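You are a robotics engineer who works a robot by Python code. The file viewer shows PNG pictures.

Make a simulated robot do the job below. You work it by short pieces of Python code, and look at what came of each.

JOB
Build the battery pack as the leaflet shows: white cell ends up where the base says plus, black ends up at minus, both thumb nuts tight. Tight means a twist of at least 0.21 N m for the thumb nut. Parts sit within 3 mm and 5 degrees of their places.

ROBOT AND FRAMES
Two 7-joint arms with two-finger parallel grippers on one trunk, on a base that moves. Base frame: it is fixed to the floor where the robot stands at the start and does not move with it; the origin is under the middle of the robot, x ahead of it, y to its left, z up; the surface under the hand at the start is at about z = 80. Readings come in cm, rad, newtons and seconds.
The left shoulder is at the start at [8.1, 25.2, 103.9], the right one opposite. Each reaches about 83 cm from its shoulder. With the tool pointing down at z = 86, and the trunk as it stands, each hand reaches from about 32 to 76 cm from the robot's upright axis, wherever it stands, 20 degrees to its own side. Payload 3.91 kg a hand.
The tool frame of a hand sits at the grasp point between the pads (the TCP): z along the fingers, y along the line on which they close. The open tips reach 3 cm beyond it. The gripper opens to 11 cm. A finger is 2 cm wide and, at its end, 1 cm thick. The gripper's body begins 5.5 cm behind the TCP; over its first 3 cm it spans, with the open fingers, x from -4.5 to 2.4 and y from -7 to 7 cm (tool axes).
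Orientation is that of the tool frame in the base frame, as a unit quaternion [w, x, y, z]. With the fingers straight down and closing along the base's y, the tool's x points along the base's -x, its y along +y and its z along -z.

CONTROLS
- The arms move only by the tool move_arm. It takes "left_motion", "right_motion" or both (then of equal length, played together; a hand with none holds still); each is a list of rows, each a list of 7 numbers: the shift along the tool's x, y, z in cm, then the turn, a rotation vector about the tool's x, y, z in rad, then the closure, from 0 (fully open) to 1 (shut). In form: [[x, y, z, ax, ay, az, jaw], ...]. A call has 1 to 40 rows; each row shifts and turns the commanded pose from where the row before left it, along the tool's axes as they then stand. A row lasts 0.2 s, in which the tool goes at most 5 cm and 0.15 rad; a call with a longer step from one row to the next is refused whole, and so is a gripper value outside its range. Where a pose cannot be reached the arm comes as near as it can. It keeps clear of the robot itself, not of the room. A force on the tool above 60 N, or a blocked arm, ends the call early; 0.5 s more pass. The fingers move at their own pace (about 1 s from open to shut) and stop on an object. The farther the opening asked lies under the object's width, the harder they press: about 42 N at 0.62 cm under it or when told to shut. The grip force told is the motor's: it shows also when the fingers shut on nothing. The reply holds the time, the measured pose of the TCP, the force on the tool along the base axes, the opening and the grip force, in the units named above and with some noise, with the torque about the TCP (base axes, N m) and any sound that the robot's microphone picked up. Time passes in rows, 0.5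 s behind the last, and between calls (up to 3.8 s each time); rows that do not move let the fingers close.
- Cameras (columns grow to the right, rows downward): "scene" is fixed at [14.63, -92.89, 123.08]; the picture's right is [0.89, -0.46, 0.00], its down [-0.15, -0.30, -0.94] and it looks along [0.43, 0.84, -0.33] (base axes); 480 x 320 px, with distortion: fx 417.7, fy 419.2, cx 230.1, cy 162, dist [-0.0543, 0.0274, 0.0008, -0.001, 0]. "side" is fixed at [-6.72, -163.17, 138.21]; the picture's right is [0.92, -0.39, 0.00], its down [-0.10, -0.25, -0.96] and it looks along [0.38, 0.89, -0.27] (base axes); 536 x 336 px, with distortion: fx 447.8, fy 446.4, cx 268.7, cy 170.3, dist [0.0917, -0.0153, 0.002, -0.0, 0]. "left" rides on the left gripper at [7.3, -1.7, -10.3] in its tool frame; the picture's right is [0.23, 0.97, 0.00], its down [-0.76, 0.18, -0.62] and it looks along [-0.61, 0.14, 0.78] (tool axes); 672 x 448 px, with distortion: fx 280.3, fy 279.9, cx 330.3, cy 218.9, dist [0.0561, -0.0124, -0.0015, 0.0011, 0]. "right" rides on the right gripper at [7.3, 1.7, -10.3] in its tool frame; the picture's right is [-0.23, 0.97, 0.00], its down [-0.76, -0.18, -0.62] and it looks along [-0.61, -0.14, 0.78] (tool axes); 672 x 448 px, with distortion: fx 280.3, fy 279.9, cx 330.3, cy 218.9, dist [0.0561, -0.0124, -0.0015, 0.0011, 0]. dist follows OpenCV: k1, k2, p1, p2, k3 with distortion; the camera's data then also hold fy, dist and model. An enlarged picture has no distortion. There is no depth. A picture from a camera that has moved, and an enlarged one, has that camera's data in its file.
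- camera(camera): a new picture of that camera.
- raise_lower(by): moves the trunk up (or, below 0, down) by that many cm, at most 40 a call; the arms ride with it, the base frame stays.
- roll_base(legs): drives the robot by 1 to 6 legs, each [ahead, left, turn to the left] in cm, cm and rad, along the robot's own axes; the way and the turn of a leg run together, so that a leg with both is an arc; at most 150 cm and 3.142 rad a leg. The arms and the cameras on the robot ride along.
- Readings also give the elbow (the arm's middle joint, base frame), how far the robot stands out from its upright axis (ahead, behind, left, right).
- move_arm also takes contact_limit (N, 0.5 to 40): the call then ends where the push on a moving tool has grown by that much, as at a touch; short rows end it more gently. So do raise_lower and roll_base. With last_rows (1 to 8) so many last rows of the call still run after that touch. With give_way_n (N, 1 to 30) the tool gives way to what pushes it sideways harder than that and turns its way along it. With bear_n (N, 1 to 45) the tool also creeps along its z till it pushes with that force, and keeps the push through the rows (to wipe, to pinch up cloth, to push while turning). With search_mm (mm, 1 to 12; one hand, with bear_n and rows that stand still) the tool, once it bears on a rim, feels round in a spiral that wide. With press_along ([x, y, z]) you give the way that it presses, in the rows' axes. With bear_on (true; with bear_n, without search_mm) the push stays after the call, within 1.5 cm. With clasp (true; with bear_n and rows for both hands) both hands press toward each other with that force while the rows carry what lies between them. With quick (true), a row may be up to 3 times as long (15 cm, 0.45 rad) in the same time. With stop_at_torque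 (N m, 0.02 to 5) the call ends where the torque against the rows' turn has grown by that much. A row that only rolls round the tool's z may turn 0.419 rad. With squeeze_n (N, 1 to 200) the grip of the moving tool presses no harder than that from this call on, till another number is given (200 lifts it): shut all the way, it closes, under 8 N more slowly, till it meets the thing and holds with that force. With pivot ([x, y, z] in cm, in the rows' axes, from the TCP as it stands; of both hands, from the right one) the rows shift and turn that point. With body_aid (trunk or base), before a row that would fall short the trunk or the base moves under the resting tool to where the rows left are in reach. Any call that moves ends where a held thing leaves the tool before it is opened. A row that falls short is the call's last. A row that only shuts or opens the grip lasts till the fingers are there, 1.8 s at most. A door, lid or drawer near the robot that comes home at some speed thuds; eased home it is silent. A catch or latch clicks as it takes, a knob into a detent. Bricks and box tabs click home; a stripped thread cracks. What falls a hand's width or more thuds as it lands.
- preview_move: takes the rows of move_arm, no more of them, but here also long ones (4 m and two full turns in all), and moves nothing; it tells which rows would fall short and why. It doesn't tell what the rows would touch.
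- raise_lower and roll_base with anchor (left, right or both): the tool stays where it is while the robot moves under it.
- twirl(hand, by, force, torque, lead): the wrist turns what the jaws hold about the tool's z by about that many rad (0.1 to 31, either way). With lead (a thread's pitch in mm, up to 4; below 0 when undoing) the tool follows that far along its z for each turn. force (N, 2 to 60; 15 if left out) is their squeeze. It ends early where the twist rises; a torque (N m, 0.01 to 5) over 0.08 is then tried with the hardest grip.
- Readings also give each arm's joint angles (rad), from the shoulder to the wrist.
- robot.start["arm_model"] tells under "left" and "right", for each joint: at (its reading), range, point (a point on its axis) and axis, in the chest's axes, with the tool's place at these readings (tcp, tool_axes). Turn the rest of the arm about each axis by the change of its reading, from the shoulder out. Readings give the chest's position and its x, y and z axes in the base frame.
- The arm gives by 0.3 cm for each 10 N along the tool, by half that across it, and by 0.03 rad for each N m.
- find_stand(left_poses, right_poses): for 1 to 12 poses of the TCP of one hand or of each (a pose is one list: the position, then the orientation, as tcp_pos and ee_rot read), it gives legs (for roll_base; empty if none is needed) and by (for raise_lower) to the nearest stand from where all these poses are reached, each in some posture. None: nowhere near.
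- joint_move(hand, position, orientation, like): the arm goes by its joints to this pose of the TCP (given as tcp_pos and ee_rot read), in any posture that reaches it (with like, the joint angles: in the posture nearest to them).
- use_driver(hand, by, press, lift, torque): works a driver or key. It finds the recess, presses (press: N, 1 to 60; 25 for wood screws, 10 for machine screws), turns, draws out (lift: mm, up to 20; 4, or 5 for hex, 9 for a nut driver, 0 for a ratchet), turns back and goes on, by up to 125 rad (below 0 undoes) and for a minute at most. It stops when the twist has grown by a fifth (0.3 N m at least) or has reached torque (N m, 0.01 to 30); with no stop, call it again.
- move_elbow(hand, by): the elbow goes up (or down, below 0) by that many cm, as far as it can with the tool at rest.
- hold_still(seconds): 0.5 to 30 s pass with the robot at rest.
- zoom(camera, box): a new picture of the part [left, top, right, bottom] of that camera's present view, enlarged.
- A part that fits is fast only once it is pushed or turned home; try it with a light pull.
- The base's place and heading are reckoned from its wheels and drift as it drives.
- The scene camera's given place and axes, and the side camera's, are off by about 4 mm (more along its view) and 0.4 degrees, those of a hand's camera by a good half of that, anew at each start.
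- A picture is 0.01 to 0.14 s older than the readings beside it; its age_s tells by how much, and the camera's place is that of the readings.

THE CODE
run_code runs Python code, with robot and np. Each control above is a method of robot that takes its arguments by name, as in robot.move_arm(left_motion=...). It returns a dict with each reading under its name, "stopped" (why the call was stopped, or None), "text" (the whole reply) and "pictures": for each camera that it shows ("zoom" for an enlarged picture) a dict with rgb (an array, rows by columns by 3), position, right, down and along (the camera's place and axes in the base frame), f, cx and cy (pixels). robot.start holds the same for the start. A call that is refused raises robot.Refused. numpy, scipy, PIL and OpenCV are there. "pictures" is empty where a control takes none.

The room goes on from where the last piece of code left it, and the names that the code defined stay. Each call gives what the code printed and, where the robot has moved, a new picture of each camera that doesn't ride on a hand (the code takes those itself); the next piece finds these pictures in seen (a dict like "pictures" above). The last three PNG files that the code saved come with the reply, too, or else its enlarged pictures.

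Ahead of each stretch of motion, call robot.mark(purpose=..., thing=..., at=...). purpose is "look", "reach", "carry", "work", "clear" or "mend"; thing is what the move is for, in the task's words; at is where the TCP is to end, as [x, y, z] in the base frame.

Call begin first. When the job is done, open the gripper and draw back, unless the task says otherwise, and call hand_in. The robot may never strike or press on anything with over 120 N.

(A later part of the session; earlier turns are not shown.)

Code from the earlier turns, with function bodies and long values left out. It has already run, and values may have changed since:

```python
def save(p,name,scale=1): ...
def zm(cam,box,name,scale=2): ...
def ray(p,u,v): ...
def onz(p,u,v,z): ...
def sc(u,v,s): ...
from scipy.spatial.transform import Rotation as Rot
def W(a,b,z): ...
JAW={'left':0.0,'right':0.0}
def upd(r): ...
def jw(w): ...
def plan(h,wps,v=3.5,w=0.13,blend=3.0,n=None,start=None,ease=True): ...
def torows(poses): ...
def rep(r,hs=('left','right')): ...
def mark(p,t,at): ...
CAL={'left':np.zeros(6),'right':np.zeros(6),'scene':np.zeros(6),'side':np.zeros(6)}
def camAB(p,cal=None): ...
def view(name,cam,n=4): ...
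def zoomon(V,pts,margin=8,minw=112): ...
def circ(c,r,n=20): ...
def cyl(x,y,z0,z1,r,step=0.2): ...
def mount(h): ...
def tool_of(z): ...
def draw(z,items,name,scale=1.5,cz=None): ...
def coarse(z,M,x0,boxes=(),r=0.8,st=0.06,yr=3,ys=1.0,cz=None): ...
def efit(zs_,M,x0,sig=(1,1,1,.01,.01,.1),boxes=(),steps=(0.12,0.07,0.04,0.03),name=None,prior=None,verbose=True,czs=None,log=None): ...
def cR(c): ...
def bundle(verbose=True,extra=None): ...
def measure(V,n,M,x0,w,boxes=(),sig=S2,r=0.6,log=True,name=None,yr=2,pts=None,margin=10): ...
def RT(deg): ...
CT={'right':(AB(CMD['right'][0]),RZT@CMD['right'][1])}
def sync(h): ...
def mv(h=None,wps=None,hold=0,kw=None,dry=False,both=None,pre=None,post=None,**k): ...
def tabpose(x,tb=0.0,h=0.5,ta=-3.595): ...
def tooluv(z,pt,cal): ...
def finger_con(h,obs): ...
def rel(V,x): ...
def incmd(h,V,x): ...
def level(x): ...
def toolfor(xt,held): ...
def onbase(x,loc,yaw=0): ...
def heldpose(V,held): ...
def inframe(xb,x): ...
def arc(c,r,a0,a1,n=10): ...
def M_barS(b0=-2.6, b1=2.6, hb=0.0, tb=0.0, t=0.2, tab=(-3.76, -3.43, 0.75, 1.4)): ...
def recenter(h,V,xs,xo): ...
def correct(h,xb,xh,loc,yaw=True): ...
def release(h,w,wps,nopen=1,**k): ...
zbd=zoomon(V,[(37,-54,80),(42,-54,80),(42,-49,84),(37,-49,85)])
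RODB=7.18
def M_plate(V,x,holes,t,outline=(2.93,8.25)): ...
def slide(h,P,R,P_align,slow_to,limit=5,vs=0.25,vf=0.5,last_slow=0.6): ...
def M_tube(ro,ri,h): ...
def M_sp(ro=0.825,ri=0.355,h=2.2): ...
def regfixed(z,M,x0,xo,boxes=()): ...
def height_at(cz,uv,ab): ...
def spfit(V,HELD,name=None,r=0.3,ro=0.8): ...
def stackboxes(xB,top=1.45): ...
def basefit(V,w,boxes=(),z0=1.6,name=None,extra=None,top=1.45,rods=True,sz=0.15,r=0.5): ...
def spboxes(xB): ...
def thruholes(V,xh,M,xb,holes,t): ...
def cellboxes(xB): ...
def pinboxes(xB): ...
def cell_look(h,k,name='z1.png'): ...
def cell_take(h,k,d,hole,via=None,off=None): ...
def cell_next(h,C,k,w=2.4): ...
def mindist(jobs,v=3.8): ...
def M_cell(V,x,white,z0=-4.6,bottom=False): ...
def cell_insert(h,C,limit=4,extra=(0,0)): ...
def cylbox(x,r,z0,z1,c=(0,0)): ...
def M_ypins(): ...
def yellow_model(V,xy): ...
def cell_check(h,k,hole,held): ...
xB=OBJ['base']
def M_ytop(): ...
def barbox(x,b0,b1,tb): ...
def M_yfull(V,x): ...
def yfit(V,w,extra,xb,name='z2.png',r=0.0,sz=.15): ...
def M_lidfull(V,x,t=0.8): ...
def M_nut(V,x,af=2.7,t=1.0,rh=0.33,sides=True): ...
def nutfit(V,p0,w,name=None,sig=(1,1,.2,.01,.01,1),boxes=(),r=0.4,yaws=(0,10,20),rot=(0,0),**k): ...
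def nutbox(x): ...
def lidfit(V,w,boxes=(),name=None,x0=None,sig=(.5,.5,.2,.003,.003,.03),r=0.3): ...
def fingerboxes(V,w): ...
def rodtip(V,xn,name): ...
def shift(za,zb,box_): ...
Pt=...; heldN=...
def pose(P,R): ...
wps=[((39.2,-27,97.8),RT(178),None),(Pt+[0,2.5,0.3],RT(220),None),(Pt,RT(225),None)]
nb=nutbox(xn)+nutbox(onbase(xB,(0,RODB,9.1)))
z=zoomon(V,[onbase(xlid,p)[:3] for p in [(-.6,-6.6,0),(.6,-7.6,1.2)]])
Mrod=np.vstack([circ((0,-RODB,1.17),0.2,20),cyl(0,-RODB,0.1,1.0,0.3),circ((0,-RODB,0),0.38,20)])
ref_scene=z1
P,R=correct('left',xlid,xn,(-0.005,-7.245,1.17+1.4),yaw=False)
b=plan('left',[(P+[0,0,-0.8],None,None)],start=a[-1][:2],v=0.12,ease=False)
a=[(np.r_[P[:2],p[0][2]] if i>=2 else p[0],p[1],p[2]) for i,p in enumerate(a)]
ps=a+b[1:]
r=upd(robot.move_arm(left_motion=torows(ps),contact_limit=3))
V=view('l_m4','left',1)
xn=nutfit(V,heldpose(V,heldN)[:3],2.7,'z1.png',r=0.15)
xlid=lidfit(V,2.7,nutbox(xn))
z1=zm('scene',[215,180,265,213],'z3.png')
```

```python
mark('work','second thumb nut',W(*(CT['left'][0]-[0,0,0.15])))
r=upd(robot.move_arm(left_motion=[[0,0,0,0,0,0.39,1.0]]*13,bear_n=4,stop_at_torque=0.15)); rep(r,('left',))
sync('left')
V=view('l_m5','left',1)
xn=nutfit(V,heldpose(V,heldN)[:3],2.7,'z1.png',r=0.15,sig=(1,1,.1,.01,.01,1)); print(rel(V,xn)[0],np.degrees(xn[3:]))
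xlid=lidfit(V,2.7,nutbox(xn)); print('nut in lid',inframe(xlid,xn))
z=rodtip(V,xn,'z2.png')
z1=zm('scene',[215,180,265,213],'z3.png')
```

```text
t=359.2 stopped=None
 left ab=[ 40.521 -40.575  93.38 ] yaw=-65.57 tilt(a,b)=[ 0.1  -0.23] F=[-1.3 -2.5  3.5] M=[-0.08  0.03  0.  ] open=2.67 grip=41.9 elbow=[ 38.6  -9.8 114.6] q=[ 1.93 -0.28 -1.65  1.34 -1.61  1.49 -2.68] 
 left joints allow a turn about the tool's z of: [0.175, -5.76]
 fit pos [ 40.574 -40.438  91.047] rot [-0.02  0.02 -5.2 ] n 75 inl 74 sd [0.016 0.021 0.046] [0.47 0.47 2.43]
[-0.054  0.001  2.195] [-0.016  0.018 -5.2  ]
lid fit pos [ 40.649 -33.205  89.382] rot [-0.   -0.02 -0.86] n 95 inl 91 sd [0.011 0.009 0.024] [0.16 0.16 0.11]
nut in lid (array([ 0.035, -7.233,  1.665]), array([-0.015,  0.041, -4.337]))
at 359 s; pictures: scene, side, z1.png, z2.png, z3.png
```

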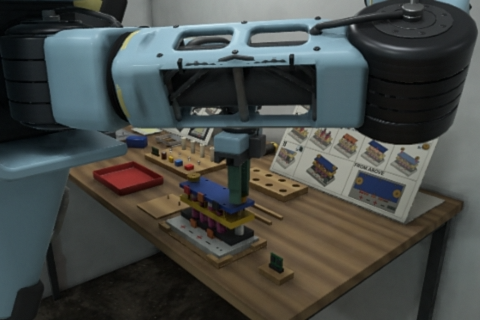

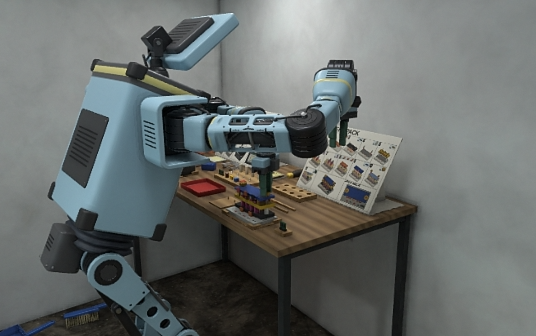

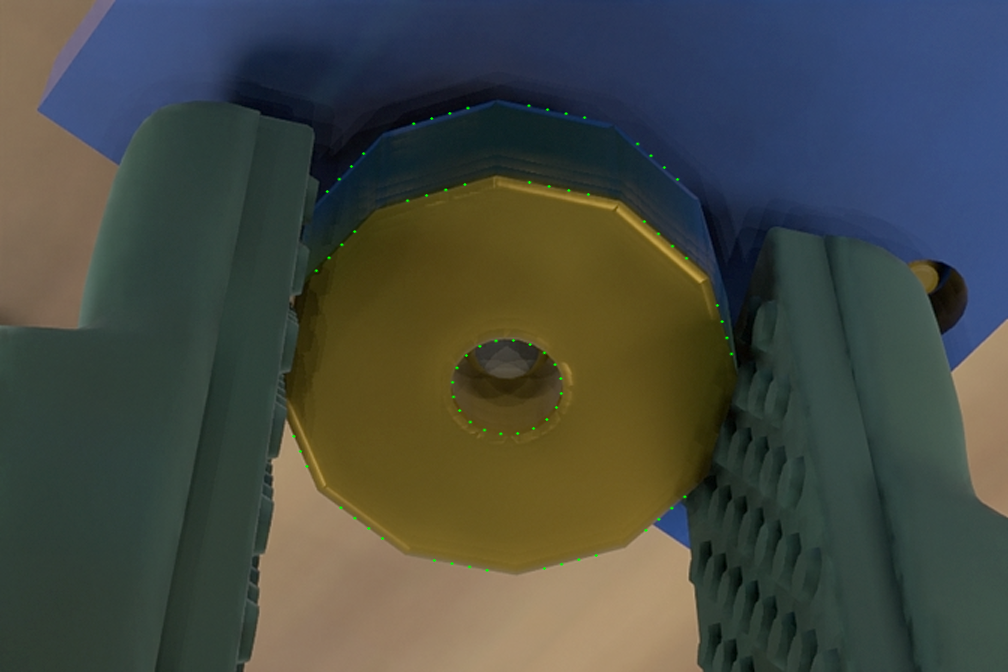

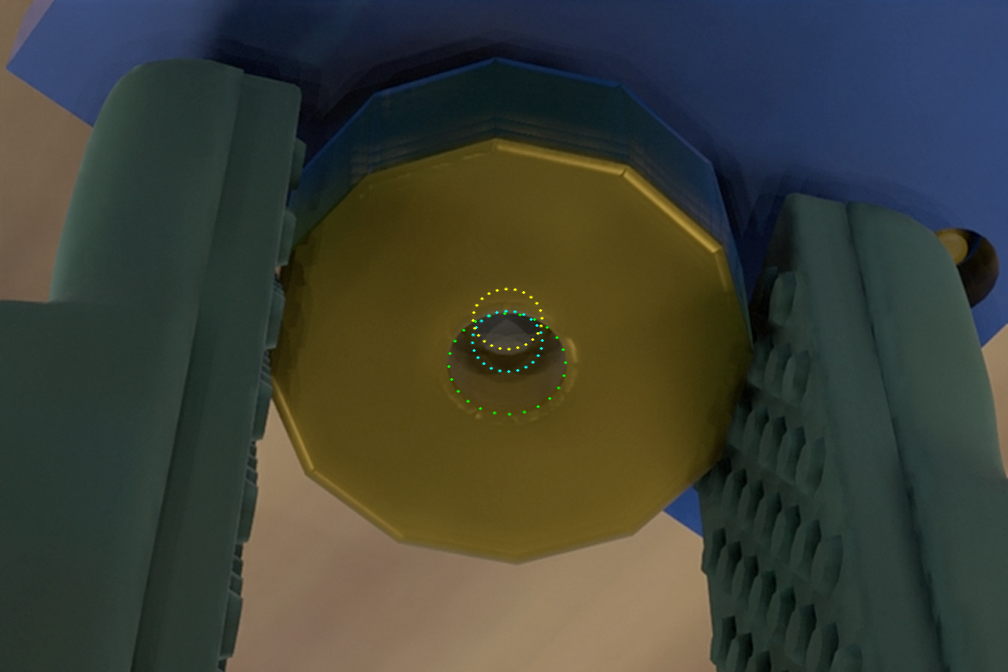

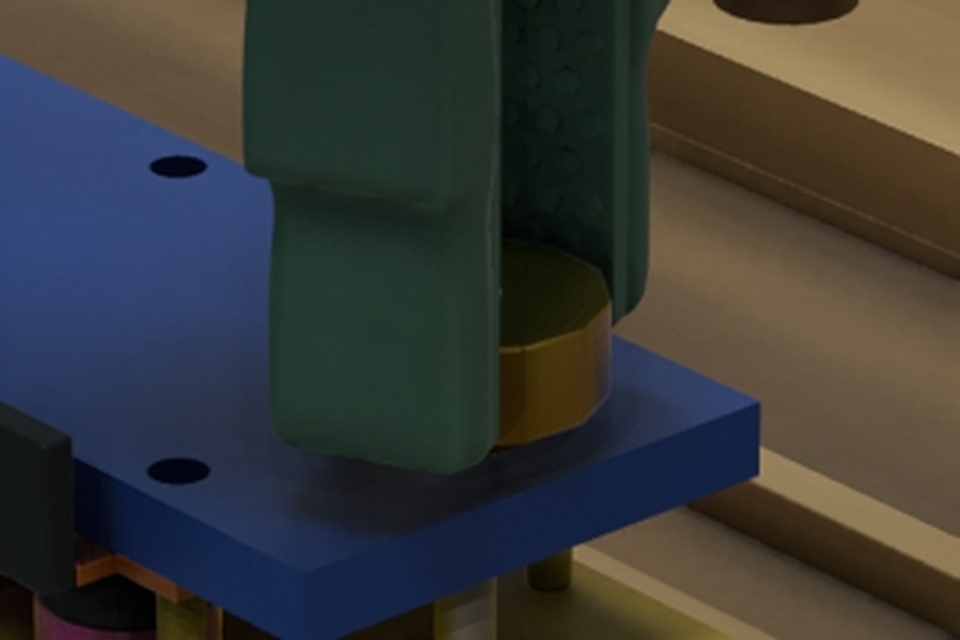

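```python
mark('work','second thumb nut',W(*(CT['left'][0]-[0,0,0.33])))
r=upd(robot.twirl(hand='left',by=25,force=15,torque=0.3,lead=1.0)); rep(r,('left',))
sync('left'); JAW['left']=jw(r['left_opening'])
V=view('l_m6','left',1)
xn=nutfit(V,xn[:3]-[0,0,0.3],r['left_opening'],None,r=0.25); print(rel(V,xn)[0],np.degrees(xn[3:])); z=rodtip(V,xn,'z2.png')
z1=zm('scene',[170,170,270,240],'z3.png')
for nm,bx_ in (('lid corner R',(760,265,810,325)),('lid corner L',(95,110,135,170)),('lid corner F',(550,340,610,410)),('black tab',(400,270,475,340)),('yellow corner',(550,470,620,545)),('yellow left',(100,220,140,290))):
    print(nm,shift(ref_scene,z1,bx_))
```

```text
t=425.9 stopped=None
 left ab=[ 40.646 -40.522  93.05 ] yaw=-56.69 tilt(a,b)=[ 0.02 -0.57] F=[ 0.4  0.5 -0.5] M=[-0.03 -0.03  0.  ] open=4.22 grip=0.1 elbow=[ 38.9  -9.6 115.2] q=[ 1.94 -0.28 -1.67  1.34 -1.6   1.47 -2.52] 
 fingers rolled: 18.675 | strokes: 7
 fit pos [ 40.498 -40.506  90.883] rot [ 0.01 -0.02  6.51] n 84 inl 84 sd [0.018 0.018 0.045] [0.47 0.47 2.15]
[ 0.04  -0.001  2.273] [ 0.012 -0.025  6.513]
lid corner R [0.36 0.24]
lid corner L [-0.14 -0.23]
lid corner F None
black tab [ 1.05 -0.  ]
yellow corner [ 0.2  -0.05]
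yellow left [-0.02 -0.13]
at 426 s; pictures: scene, side, z2.png, z3.png
```

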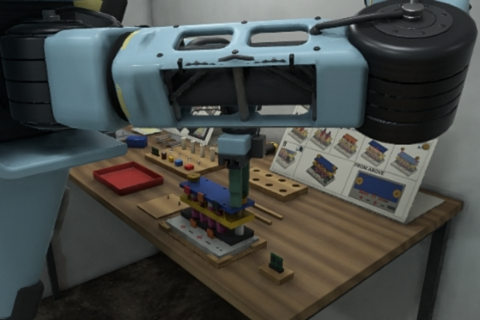

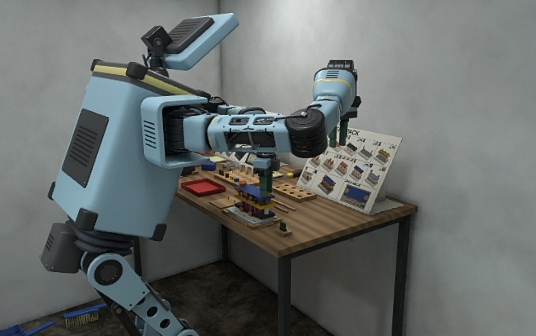

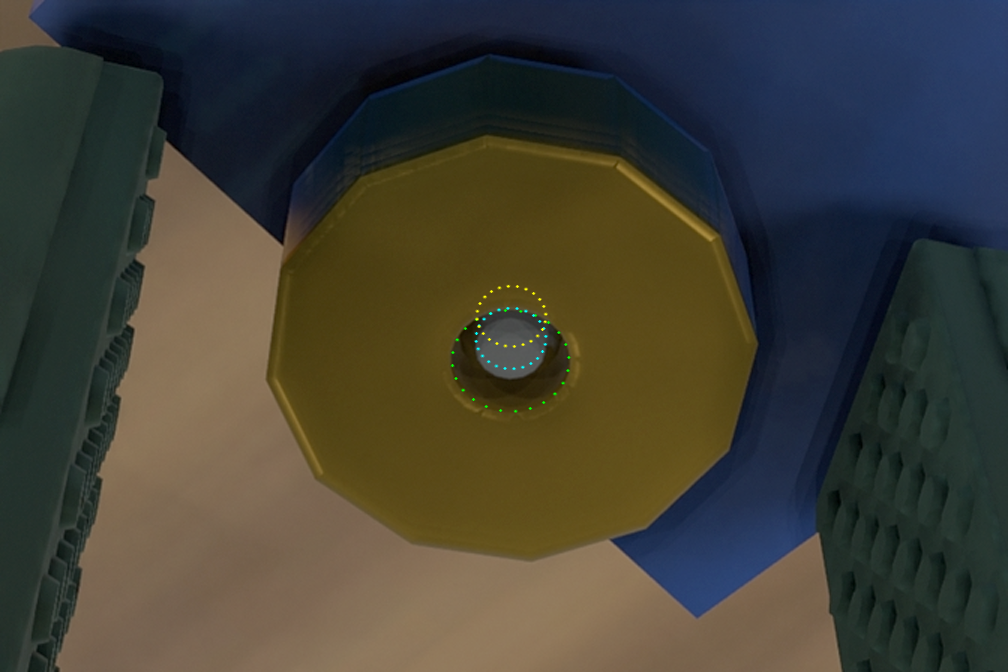

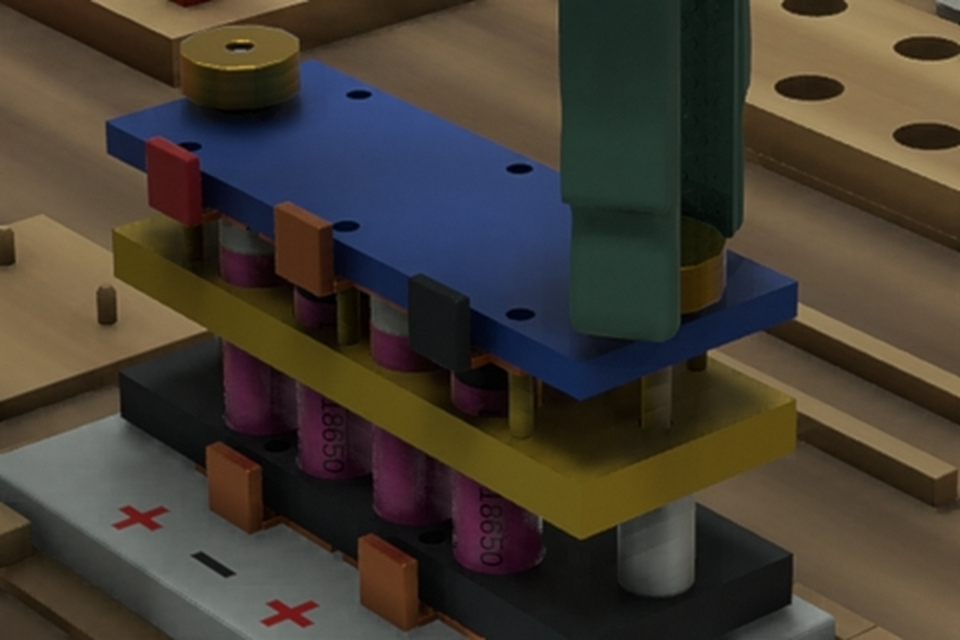

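```python
print(r['text']); print({k:v for k,v in r.items() if k not in ('text','pictures')}.keys())
```

```text
clock: 425.9
left_tcp_pos: [48.72, -30.34, 93.05]
left_ee_rot: [0.003, 0.372, 0.928, -0.004]
left_contact_force: [0.3, 0.6, -0.5]
left_mean force: [-0.04, 0.16, -0.19]
left_moment: [-0.02, -0.04, 0.0]
left_opening: 4.22
left_gripper_force: 0.1
left_joint angles: [1.937, -0.279, -1.667, 1.339, -1.595, 1.468, -2.522]
left_elbow: [40.05, -0.61, 115.15]
right_tcp_pos: [64.41, -48.73, 112.11]
right_ee_rot: [0.001, 0.783, -0.621, 0.001]
right_contact_force: [0.0, 0.2, 0.0]
right_mean force: [-0.04, -0.05, 0.05]
right_moment: [-0.02, 0.0, 0.02]
right_opening: 2.97
right_gripper_force: 0.0
right_joint angles: [1.984, 1.052, -1.133, 1.651, 1.606, -2.009, -0.956]
right_elbow: [43.57, -67.5, 118.11]
trunk travel left (down, up): [-42.8, 8.6]
robot x, y, heading: [7.6, -21.8, 0.24]
stands out: [54.6, 28.0, 32.0, 60.2]
chest position: [11.08, -21.26, 117.49]
chest axes: [[0.8897, 0.2171, -0.4015], [-0.2371, 0.9715, 0.0], [0.3901, 0.0952, 0.9159]]
fingers rolled: 18.675
strokes: 7
dict_keys(['stopped', 'clock', 'left_tcp_pos', 'left_ee_rot', 'left_contact_force', 'left_mean force', 'left_moment', 'left_opening', 'left_gripper_force', 'left_joint angles', 'left_elbow', 'right_tcp_pos', 'right_ee_rot', 'right_contact_force', 'right_mean force', 'right_moment', 'right_opening', 'right_gripper_force', 'right_joint angles', 'right_elbow', 'trunk travel left (down, up)', 'robot x, y, heading', 'stands out', 'chest position', 'chest axes', 'fingers rolled', 'strokes'])
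at 426 s; pictures: none, as the robot has not moved
```

```python
def tyaw(R): return np.degrees(np.arctan2(-R[1,0],-R[0,0]))
def regrip(V,xn,back,zt=2.12):
    P,R=CT['left']; xc=incmd('left',V,xn); y0=tyaw(R); ny=np.degrees(xc[5])
    y1=y0+back; y1+=((ny-(y1-90)+15)%30)-15
    ps=plan('left',[(xc[:3]+[0,0,zt],RT(y0+6),None)],start=CT['left'],n=1); rows=torows(ps)
    d=np.radians(y1-y0-6); n=int(np.ceil(d/0.41)); rows+=[[0,0,0,0,0,-d/n,JAW['left']]]*n+[[0,0,0,0,0,0,JAW['left']]]+[[0,0,0,0,0,0,1.0]]
    r=upd(robot.move_arm(left_motion=rows)); JAW['left']=1.0; CT['left']=(ps[-1][0],RT(y1)); rep(r,('left',)); return r
mark('work','second thumb nut',W(*CT['left'][0]))
r=regrip(V,xn,180); y_a=r['left_joint angles'][6]
r=upd(robot.move_arm(left_motion=[[0,0,0.001,0,0,0.07,1.0]]*40,stop_at_torque=0.28)); rep(r,('left',)); print('turned',y_a-r['left_joint angles'][6])
sync('left')
z1=zm('scene',[170,170,270,240],'z3.png')
for nm,bx_ in (('lid corner R',(760,265,810,325)),('lid corner L',(95,110,135,170)),('black tab',(400,270,475,340)),('yellow corner',(550,470,620,545)),('yellow left',(100,220,140,290))):
    print(nm,shift(ref_scene,z1,bx_))
```

```text
t=428.9 stopped=None
 left ab=[ 40.645 -40.573  92.85 ] yaw=126.76 tilt(a,b)=[0. 0.] F=[ 0.1 -0.2 -0.4] M=[0.01 0.02 0.  ] open=2.69 grip=42.3 elbow=[ 38.6 -10.  114.2] q=[ 1.91 -0.28 -1.64  1.33 -1.63  1.5   0.68] 
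 left joints allow a turn about the tool's z of: [3.665, -2.269]
t=437.3 stopped=None
 left ab=[ 40.61  -40.544  92.79 ] yaw=-33.39 tilt(a,b)=[-0.15 -0.06] F=[-2.1 -0.2  0.2] M=[ 0.01 -0.03  0.14] open=2.69 grip=42.1 elbow=[ 38.6  -9.9 114.9] q=[ 1.93 -0.28 -1.67  1.33 -1.6   1.48 -2.12] 
 left joints allow a turn about the tool's z of: [0.873, -5.061]
turned 2.794
lid corner R [2.29 1.28]
lid corner L [-0.03 -0.56]
black tab [3.48 0.52]
yellow corner [ 1.16 -0.23]
yellow left [ 0.52 -0.42]
at 437 s; pictures: scene, side, z3.png
```

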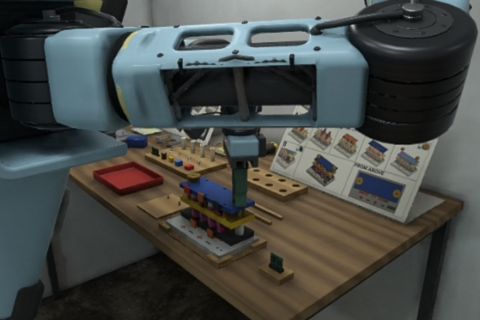

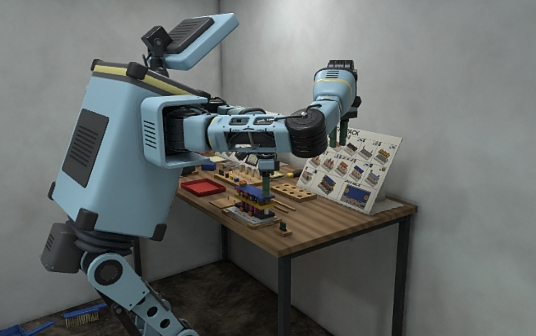

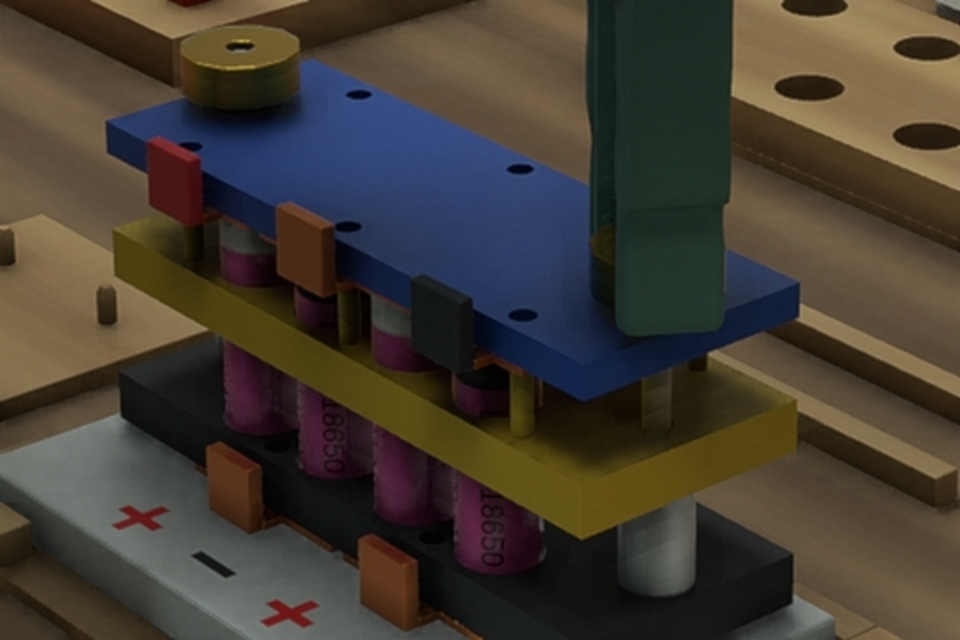

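```python
y_a=r['left_joint angles'][6]
mark('work','second thumb nut',W(*CT['left'][0]))
r=upd(robot.move_arm(left_motion=[[0,0,0.0008,0,0,0.05,1.0]]*16,stop_at_torque=0.16)); rep(r,('left',)); print('turned',y_a-r['left_joint angles'][6])
sync('left')
z1=zm('scene',[170,170,270,240],'z3.png')
for nm,bx_ in (('lid corner R',(760,265,810,325)),('lid corner L',(95,110,135,170)),('black tab',(400,270,475,340)),('yellow corner',(550,470,620,545)),('yellow left',(100,220,140,290))):
    print(nm,shift(ref_scene,z1,bx_))
```

```text
t=442.8 stopped=None
 left ab=[ 40.634 -40.529  92.78 ] yaw=-79.33 tilt(a,b)=[0. 0.] F=[-2.9  1.8 -0.1] M=[0.09 0.12 0.23] open=2.69 grip=42.2 elbow=[ 38.8 -10.  115. ] q=[ 1.94 -0.28 -1.67  1.33 -1.59  1.47 -2.92] 
 left joints allow a turn about the tool's z of: [0.0, -5.934]
turned 0.7989999999999999
lid corner R [2.42 1.33]
lid corner L [-0.05 -0.64]
black tab [3.98 1.15]
yellow corner [1.21 0.11]
yellow left [ 0.86 -0.43]
at 443 s; pictures: scene, side, z3.png
```

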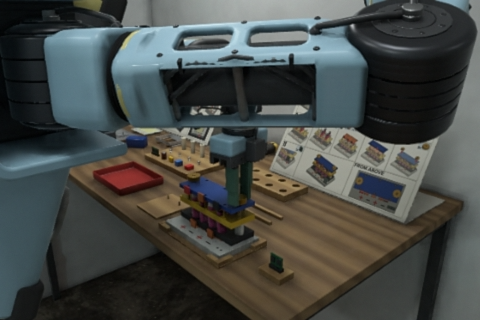

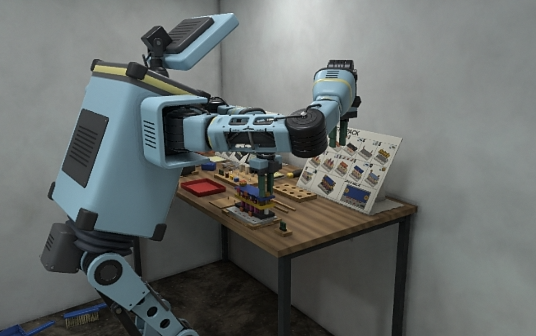

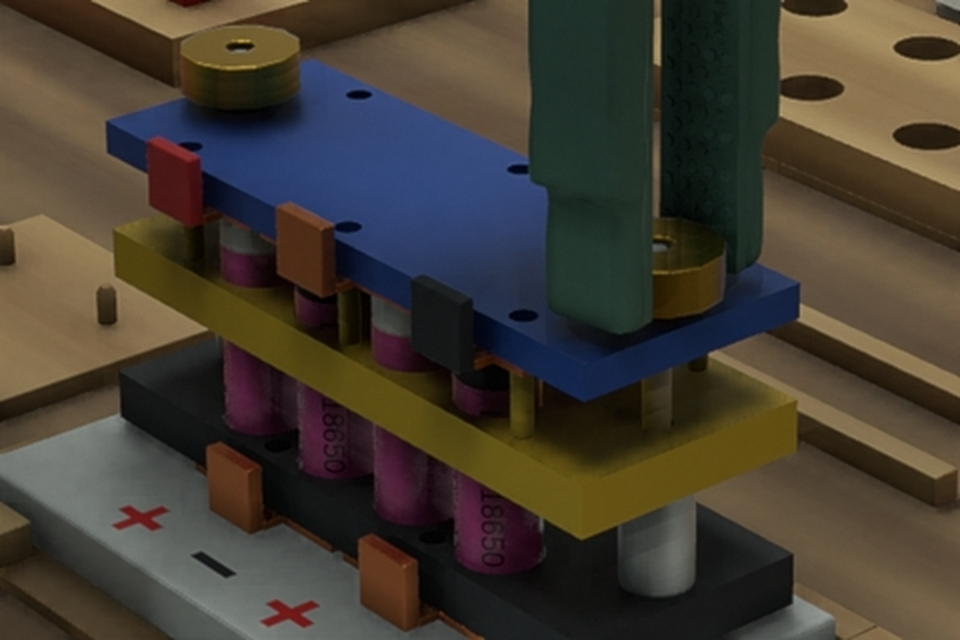

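```python
mark('work','second thumb nut',W(*CT['left'][0]))
j=jw(3.6)
r=upd(robot.move_arm(left_motion=[[0,0,0,0,0,0,j]]+[[0,0,0,0,0,-np.pi/8,j]]*4+[[0,0,0,0,0,0,j],[0,0,0,0,0,0,1.0]])); rep(r,('left',)); y_a=r['left_joint angles'][6]
r=upd(robot.move_arm(left_motion=[[0,0,0.0008,0,0,0.06,1.0]]*22,stop_at_torque=0.33)); rep(r,('left',)); print('turned',y_a-r['left_joint angles'][6])
sync('left')
z1=zm('scene',[170,170,270,240],'z3.png')
for nm,bx_ in (('lid corner R',(760,265,810,325)),('lid corner L',(95,110,135,170)),('black tab',(400,270,475,340)),('yellow corner',(550,470,620,545)),('yellow left',(100,220,140,290))):
    print(nm,shift(ref_scene,z1,bx_))
```

```text
t=445.1 stopped=None
 left ab=[ 40.628 -40.467  92.89 ] yaw=10.32 tilt(a,b)=[0.12 0.23] F=[-0.6  0.   0. ] M=[-0.   -0.09 -0.01] open=2.69 grip=42.3 elbow=[ 38.6  -9.9 114.8] q=[ 1.93 -0.28 -1.66  1.33 -1.61  1.48 -1.36] 
 left joints allow a turn about the tool's z of: [1.571, -4.363]
t=450.4 stopped=stopped in row 20 (left hand): the torque grew by the amount asked; the commanded pose is now the measured one
 left ab=[ 40.689 -40.604  93.01 ] yaw=-53.35 tilt(a,b)=[ 0.03 -0.16] F=[-0.5 -1.  -0.7] M=[ 0.01  0.07 -0.13] open=2.52 grip=41.5 elbow=[ 38.9  -9.7 115. ] q=[ 1.93 -0.29 -1.67  1.33 -1.6   1.48 -2.47] 
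 left joints allow a turn about the tool's z of: [0.524, -5.411] | stopped in row 20 (left hand): the torque grew by the amount asked; the commanded pose is now the measured one
turned 1.11
lid corner R [1.94 2.15]
lid corner L [-0.13 -0.68]
black tab [2.69 1.38]
yellow corner [0.   0.97]
yellow left [ 0.83 -0.38]
at 450 s; pictures: scene, side, z3.png
```

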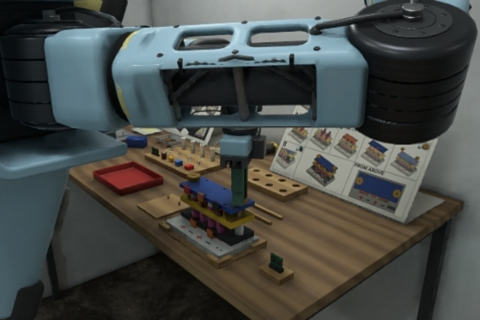

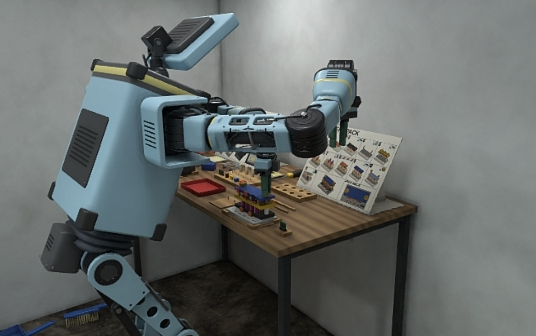

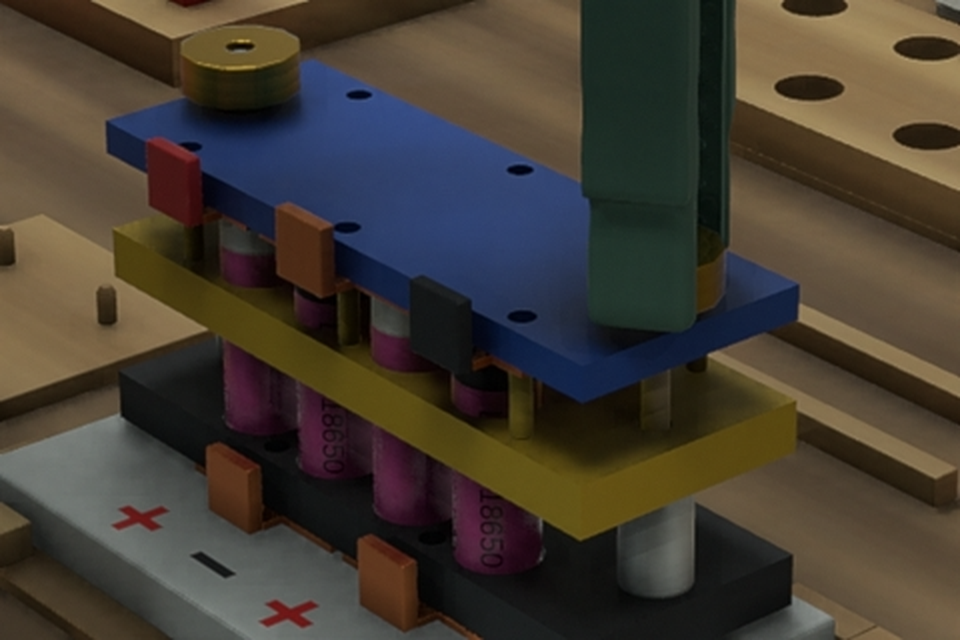

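```python
V=view('l_m7','left',1)
xn=nutfit(V,xn[:3]-[0,0,0.07],2.6,None,r=0.2); print(rel(V,xn)[0],np.degrees(xn[3:]),(tyaw(tool_of(V)[1])-90)%30); z=rodtip(V,xn,'z1.png')
zb1=zm('scene',[256,244,301,286],'z2.png'); zb2=zm('side',[270,216,300,240],'z3.png')
zb1['cam']='scene'; zb2['cam']='side'
```

```text
fit pos [ 40.53  -40.45   90.744] rot [ 0.06  0.04 -1.  ] n 70 inl 70 sd [0.022 0.018 0.051] [0.47 0.47 2.45]
[0.072 0.002 2.175] [ 0.058  0.038 -0.995] 6.724664343927003
at 450 s; pictures: z1.png, z2.png, z3.png
```

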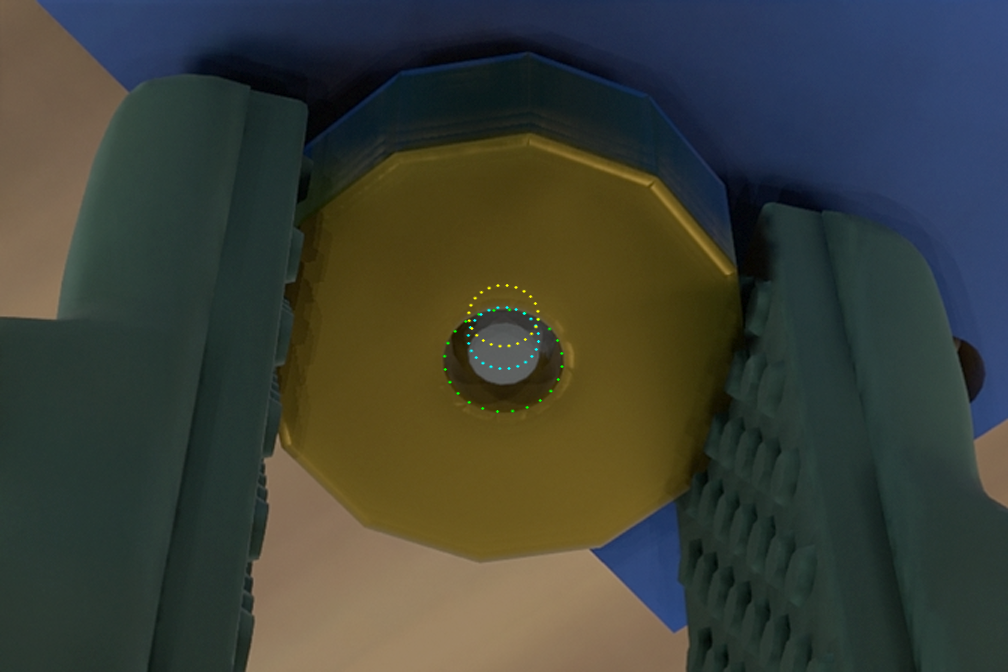

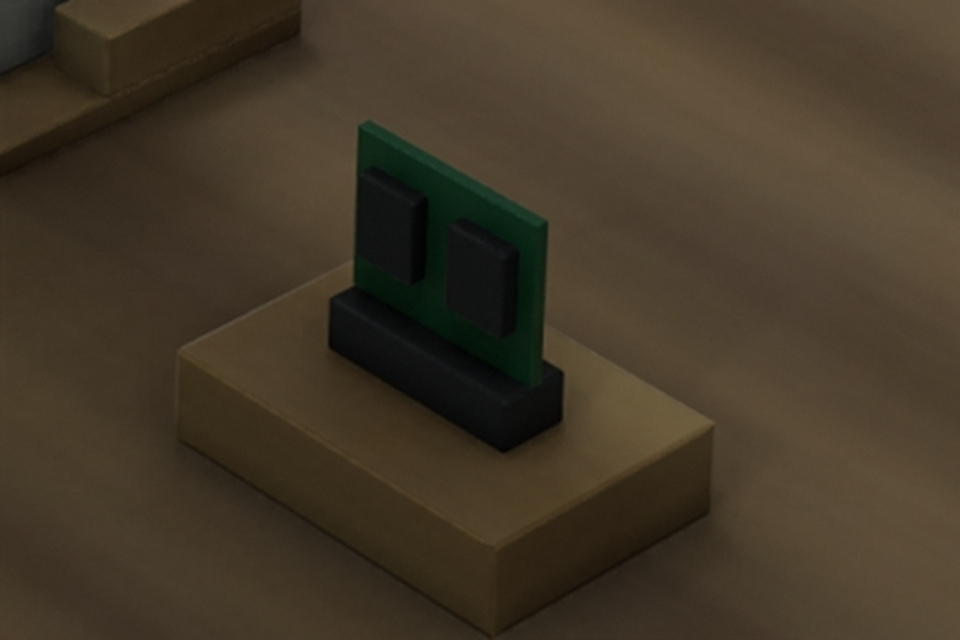

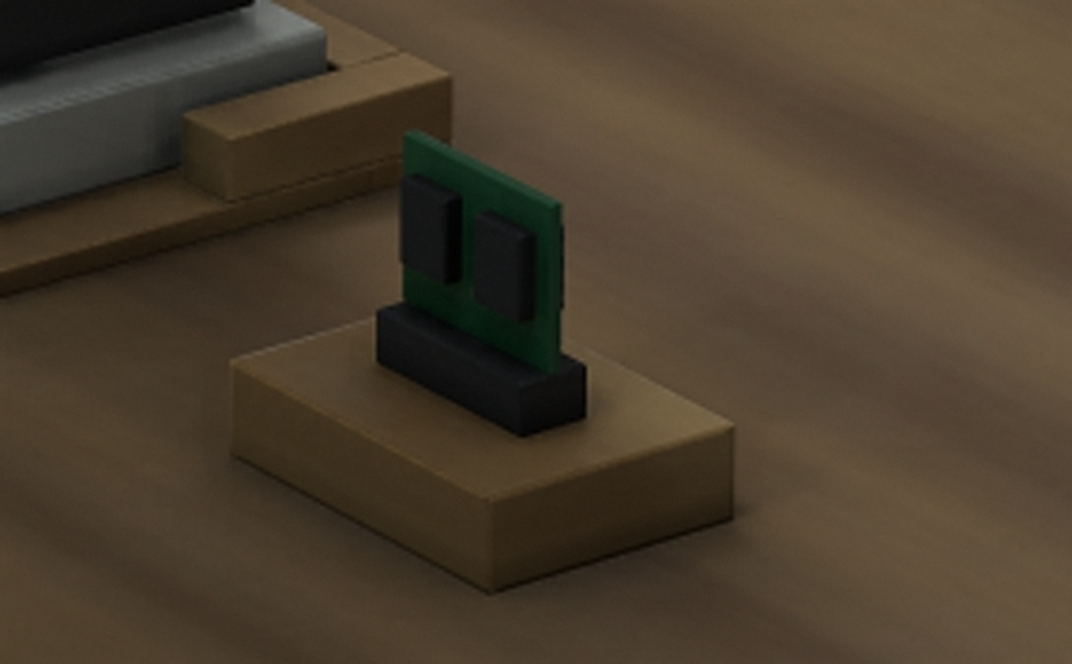

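```python
cs=camAB(zb1); cd=camAB(zb2,cal=CAL.get('side',np.zeros(6)))
def height(c,base,u,v):
    o,d=ray(c,u,v); t=((base[:2]-o[:2])@d[:2])/(d[:2]@d[:2]); return (o+t*d)[2]
B0=onz(cs,*sc(493,637,2),79.95); zs_=height(cs,B0,*sc(497,545,2)); print('stand corner',B0,'top z',zs_)
print('stand top',[onz(cs,*sc(u,v,2),zs_) for u,v in ((178,352),(497,545),(714,425))])
F=[onz(cs,*sc(u,v,2),zs_) for u,v in ((329,347),(503,452),(563,420))]; print('foot',F,np.linalg.norm(F[0]-F[1]),np.linalg.norm(F[2]-F[1]))
zf=height(cs,F[1],*sc(503,397,2)); print('foot top',zf)
G=[onz(cs,*sc(u,v,2),zf) for u,v in ((354,286),(533,386),(542,382))]; print('board foot line',G,np.linalg.norm(G[0]-G[1]),np.linalg.norm(G[2]-G[1]))
print('board top',height(cs,G[0],*sc(360,125,2)),height(cs,G[1],*sc(540,225,2)))
ctr=(F[0]+F[2])/2; d=F[0]-F[1]; yawb=np.arctan2(d[1],d[0])-np.pi/2; print('centre',ctr,'yaw',np.degrees(yawb))
xbd=np.r_[ctr,0,0,yawb]
Rb=Rot.from_rotvec(xbd[3:])
def onface(u,v,a):
    o,dd=ray(cs,*sc(u,v,2)); o=Rb.inv().apply(o-xbd[:3]); dd=Rb.inv().apply(dd); return o+dd*(a-o[0])/dd[0]
print('chip at board face', [onface(u,v,-0.07).round(2) for u,v in ((427,196),(425,277),(519,250),(515,330),(376,167),(466,218))])
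print('chip outer', [onface(u,v,-0.27).round(2) for u,v in ((414,202),(412,284),(506,256),(502,337),(363,173),(452,224))])
save(zbd,'z1.png',1.5)
zl=zm('scene',[268,150,328,190],'z2.png'); zl2=zm('scene',[352,165,412,212],'z3.png')
```

```text
stand corner [ 37.674 -53.644  79.95 ] top z 81.13444168357833
stand top [array([ 37.668, -48.697,  81.134]), array([ 37.672, -53.642,  81.134]), array([ 41.211, -53.688,  81.134])]
foot [array([ 39.054, -49.761,  81.134]), array([ 39.022, -52.49 ,  81.134]), array([ 39.997, -52.508,  81.134])] 2.72949137856962 0.9745909370162554
foot top 81.84667553392973
board foot line [array([ 39.365, -49.828,  81.847]), array([ 39.417, -52.541,  81.847]), array([ 39.552, -52.554,  81.847])] 2.7140867400460222 0.13544060326628476
board top 83.96056533142438 83.91642368202795
centre [ 39.526 -51.134  81.134] yaw -0.6670162816816692
chip at board face [array([-0.07,  0.33,  2.32]), array([-0.07,  0.31,  1.27]), array([-0.07, -1.09,  2.3 ]), array([-0.07, -1.08,  1.27]), array([-0.07,  1.13,  2.32]), array([-0.07, -0.27,  2.32])]
chip outer [array([-0.27,  0.34,  2.32]), array([-0.27,  0.32,  1.26]), array([-0.27, -1.08,  2.3 ]), array([-0.27, -1.07,  1.25]), array([-0.27,  1.14,  2.31]), array([-0.27, -0.25,  2.31])]
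at 450 s; pictures: z1.png, z2.png, z3.png
```

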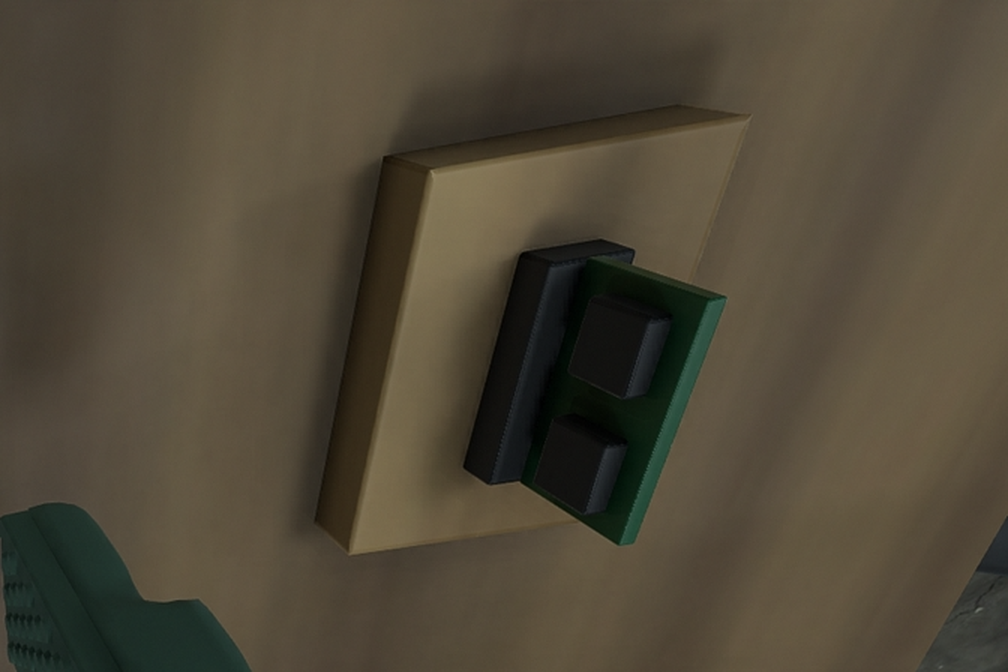

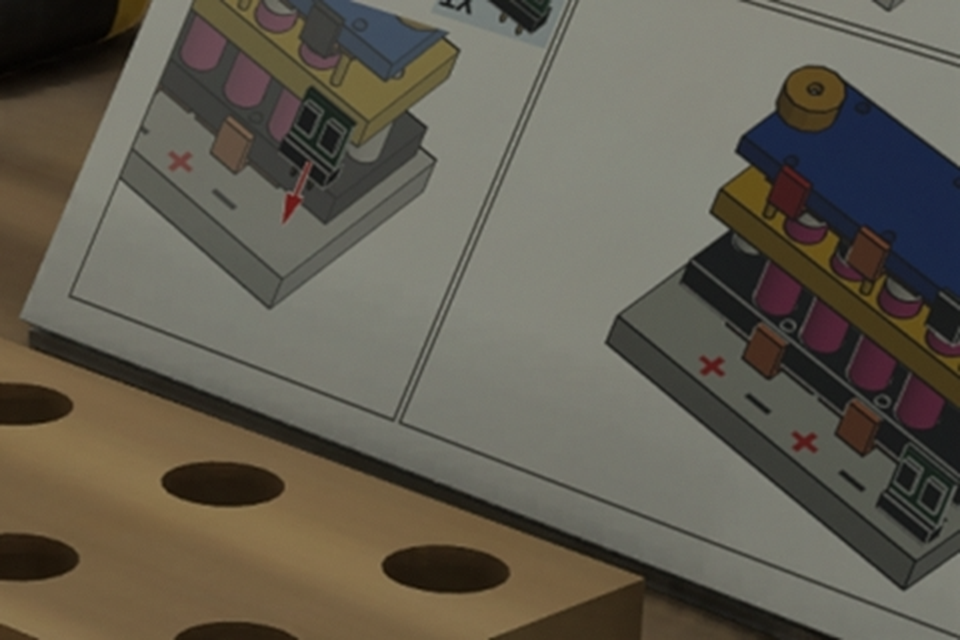

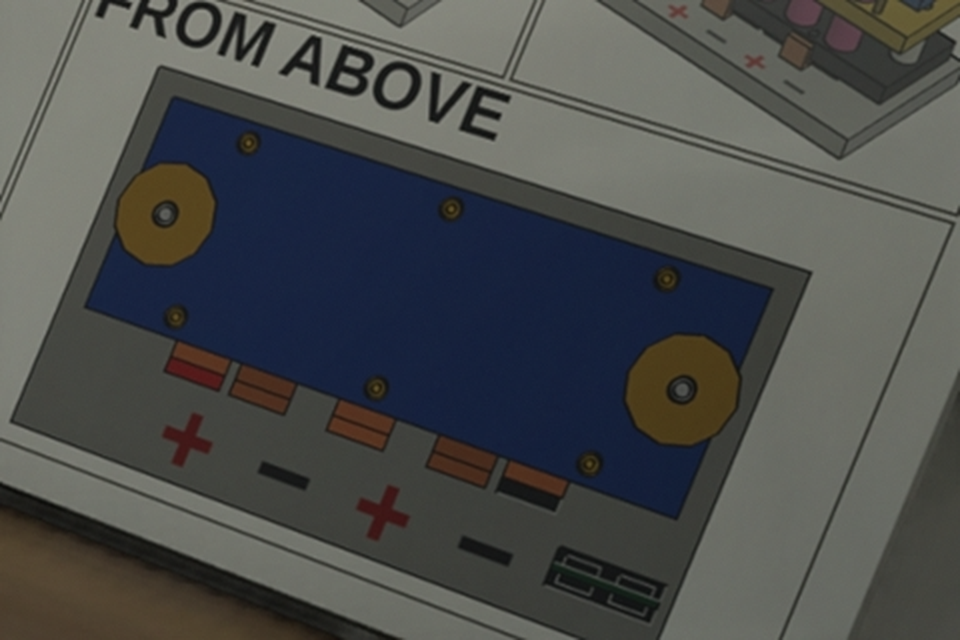

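```python
P0,R0=CT['left']; y0=tyaw(R0); print(P0,y0,CT['right'][0])
PnL=np.array([40.74,-26.12,93.1]); Pb=np.array([39.1,-51.2,88.6])
jobs={'left':[(P0+[0,0,2.4],RT(y0+12),None),((P0+PnL)/2+[0,0,2.6],RT(y0+115),None),(PnL+[0,0,2.4],RT(y0+215),None),(PnL,RT(y0+228),None)],
      'right':[((47,-58,104),RT(55),None),(Pb+[0,-0.5,6],RT(3),jw(4.2)),(Pb,RT(-0.5),None)]}
JAW['left']=jw(4.0)
print(mindist(jobs)); mv(both=jobs,v=3.0,blend=1.2,dry=True)
# the right hand's later way: board -> base
st=(Pb,RT(-0.5)); tb=onbase(xB,(-5.38,-7.3,4.2))[:3]
ps=plan('right',jobs['right']+[(Pb-[0,0,3.3],None,None),(Pb+[0,0,1],None,None),((35,-47,90),None,None),(tb+[0,0,2],None,None),(tb,None,None)],start=CT['right'],v=4.0)
print(len(ps),robot.preview_move(right_motion=torows(ps))['text'])
```

```text
[ 40.629 -40.556  92.965] -53.31158646157272 [ 51.881 -61.998 112.17 ]
[24.0, 24.0, 24.0, 23.0, 23.0, 23.0, 23.0, 23.0, 23.0, 23.0, 23.0, 23.0, 23.0, 23.0, 23.0, 23.0, 23.0, 23.0, 23.0, 23.0, 23.0, 24.0, 24.0, 24.0, 24.0, 24.0, 24.0, 24.0, 25.0, 25.0, 25.0, 25.0, 25.0, 25.0]
33 every row is in reach
22 right hand would fall short: row 18, 19, 20, 21 (row 18: the arm would meet the other arm; short by 3.2 cm and 0.0 rad; the last pose is in reach with the trunk moved by -20.0 cm; with body_aid the robot looks for a place from which the rows are in reach)
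at 450 s; pictures: scene, side
```

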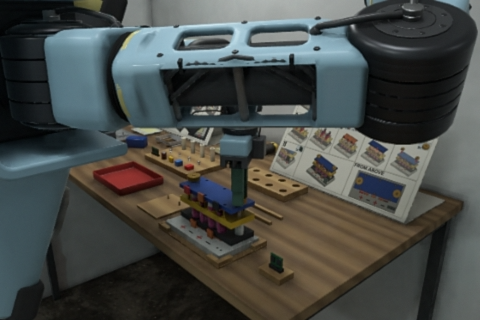

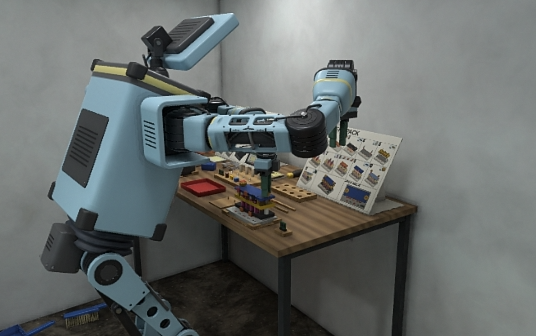

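```python
ps={h:plan(h,w_,start=CT[h],v=3.0,blend=1.2) for h,w_ in jobs.items()}; n=max(len(p) for p in ps.values())-1
ps={h:plan(h,w_,start=CT[h],v=3.0,blend=1.2,n=n) for h,w_ in jobs.items()}
rows={h:[[0,0,0,0,0,0,JAW[h]]]+torows(p) for h,p in ps.items()}
print(max(np.linalg.norm(rw[3:6]) for rw in rows['left']))
mark('reach','first thumb nut',W(*PnL))
r=upd(robot.move_arm(left_motion=rows['left'],right_motion=rows['right'])); rep(r)
for h in ps: CT[h]=ps[h][-1][:2]; JAW[h]=rows[h][-1][6]
V=view('l_t1','left',1)
xn=nutfit(V,np.array([40.75,-26.1,90.88]),4.0,'z1.png',r=0.35); print(rel(V,xn)[0],np.degrees(xn[3:])); z=rodtip(V,xn,'z2.png')
VR=view('r_bd1','right',1); save(VR,'z3.png',2)
```

```text
0.12592910093415058
t=457.9 stopped=None
 left ab=[ 40.681 -26.059  93.15 ] yaw=-185.09 tilt(a,b)=[ 0.08 -0.24] F=[-0.5  0.   0.6] M=[ 0.    0.01 -0.03] open=4.00 grip=0.0 elbow=[ 40.7   4.6 115.3] q=[ 1.94  0.16 -1.67  1.83 -1.64  1.48  1.58]
 right ab=[ 38.977 -51.354  88.69 ] yaw=-0.60 tilt(a,b)=[-0.24 -0.09] F=[0.7 0.5 0.2] M=[0.01 0.03 0.  ] open=4.17 grip=0.1 elbow=[ 23.6 -77.7 111.5] q=[ 1.64  1.17 -1.52  2.28  1.31 -1.47  1.14] 
 left joints allow a turn about the tool's z of: [4.538, -1.396] | right joints allow a turn about the tool's z of: [1.92, -4.189]
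 fit pos [ 40.816 -25.976  90.836] rot [ 0.13 -0.01 -5.88] n 83 inl 79 sd [0.025 0.007 0.045] [0.5  0.45 2.18]
[-0.037 -0.036  2.302] [ 0.128 -0.006 -5.884]
at 458 s; pictures: scene, side, z1.png, z2.png, z3.png
```

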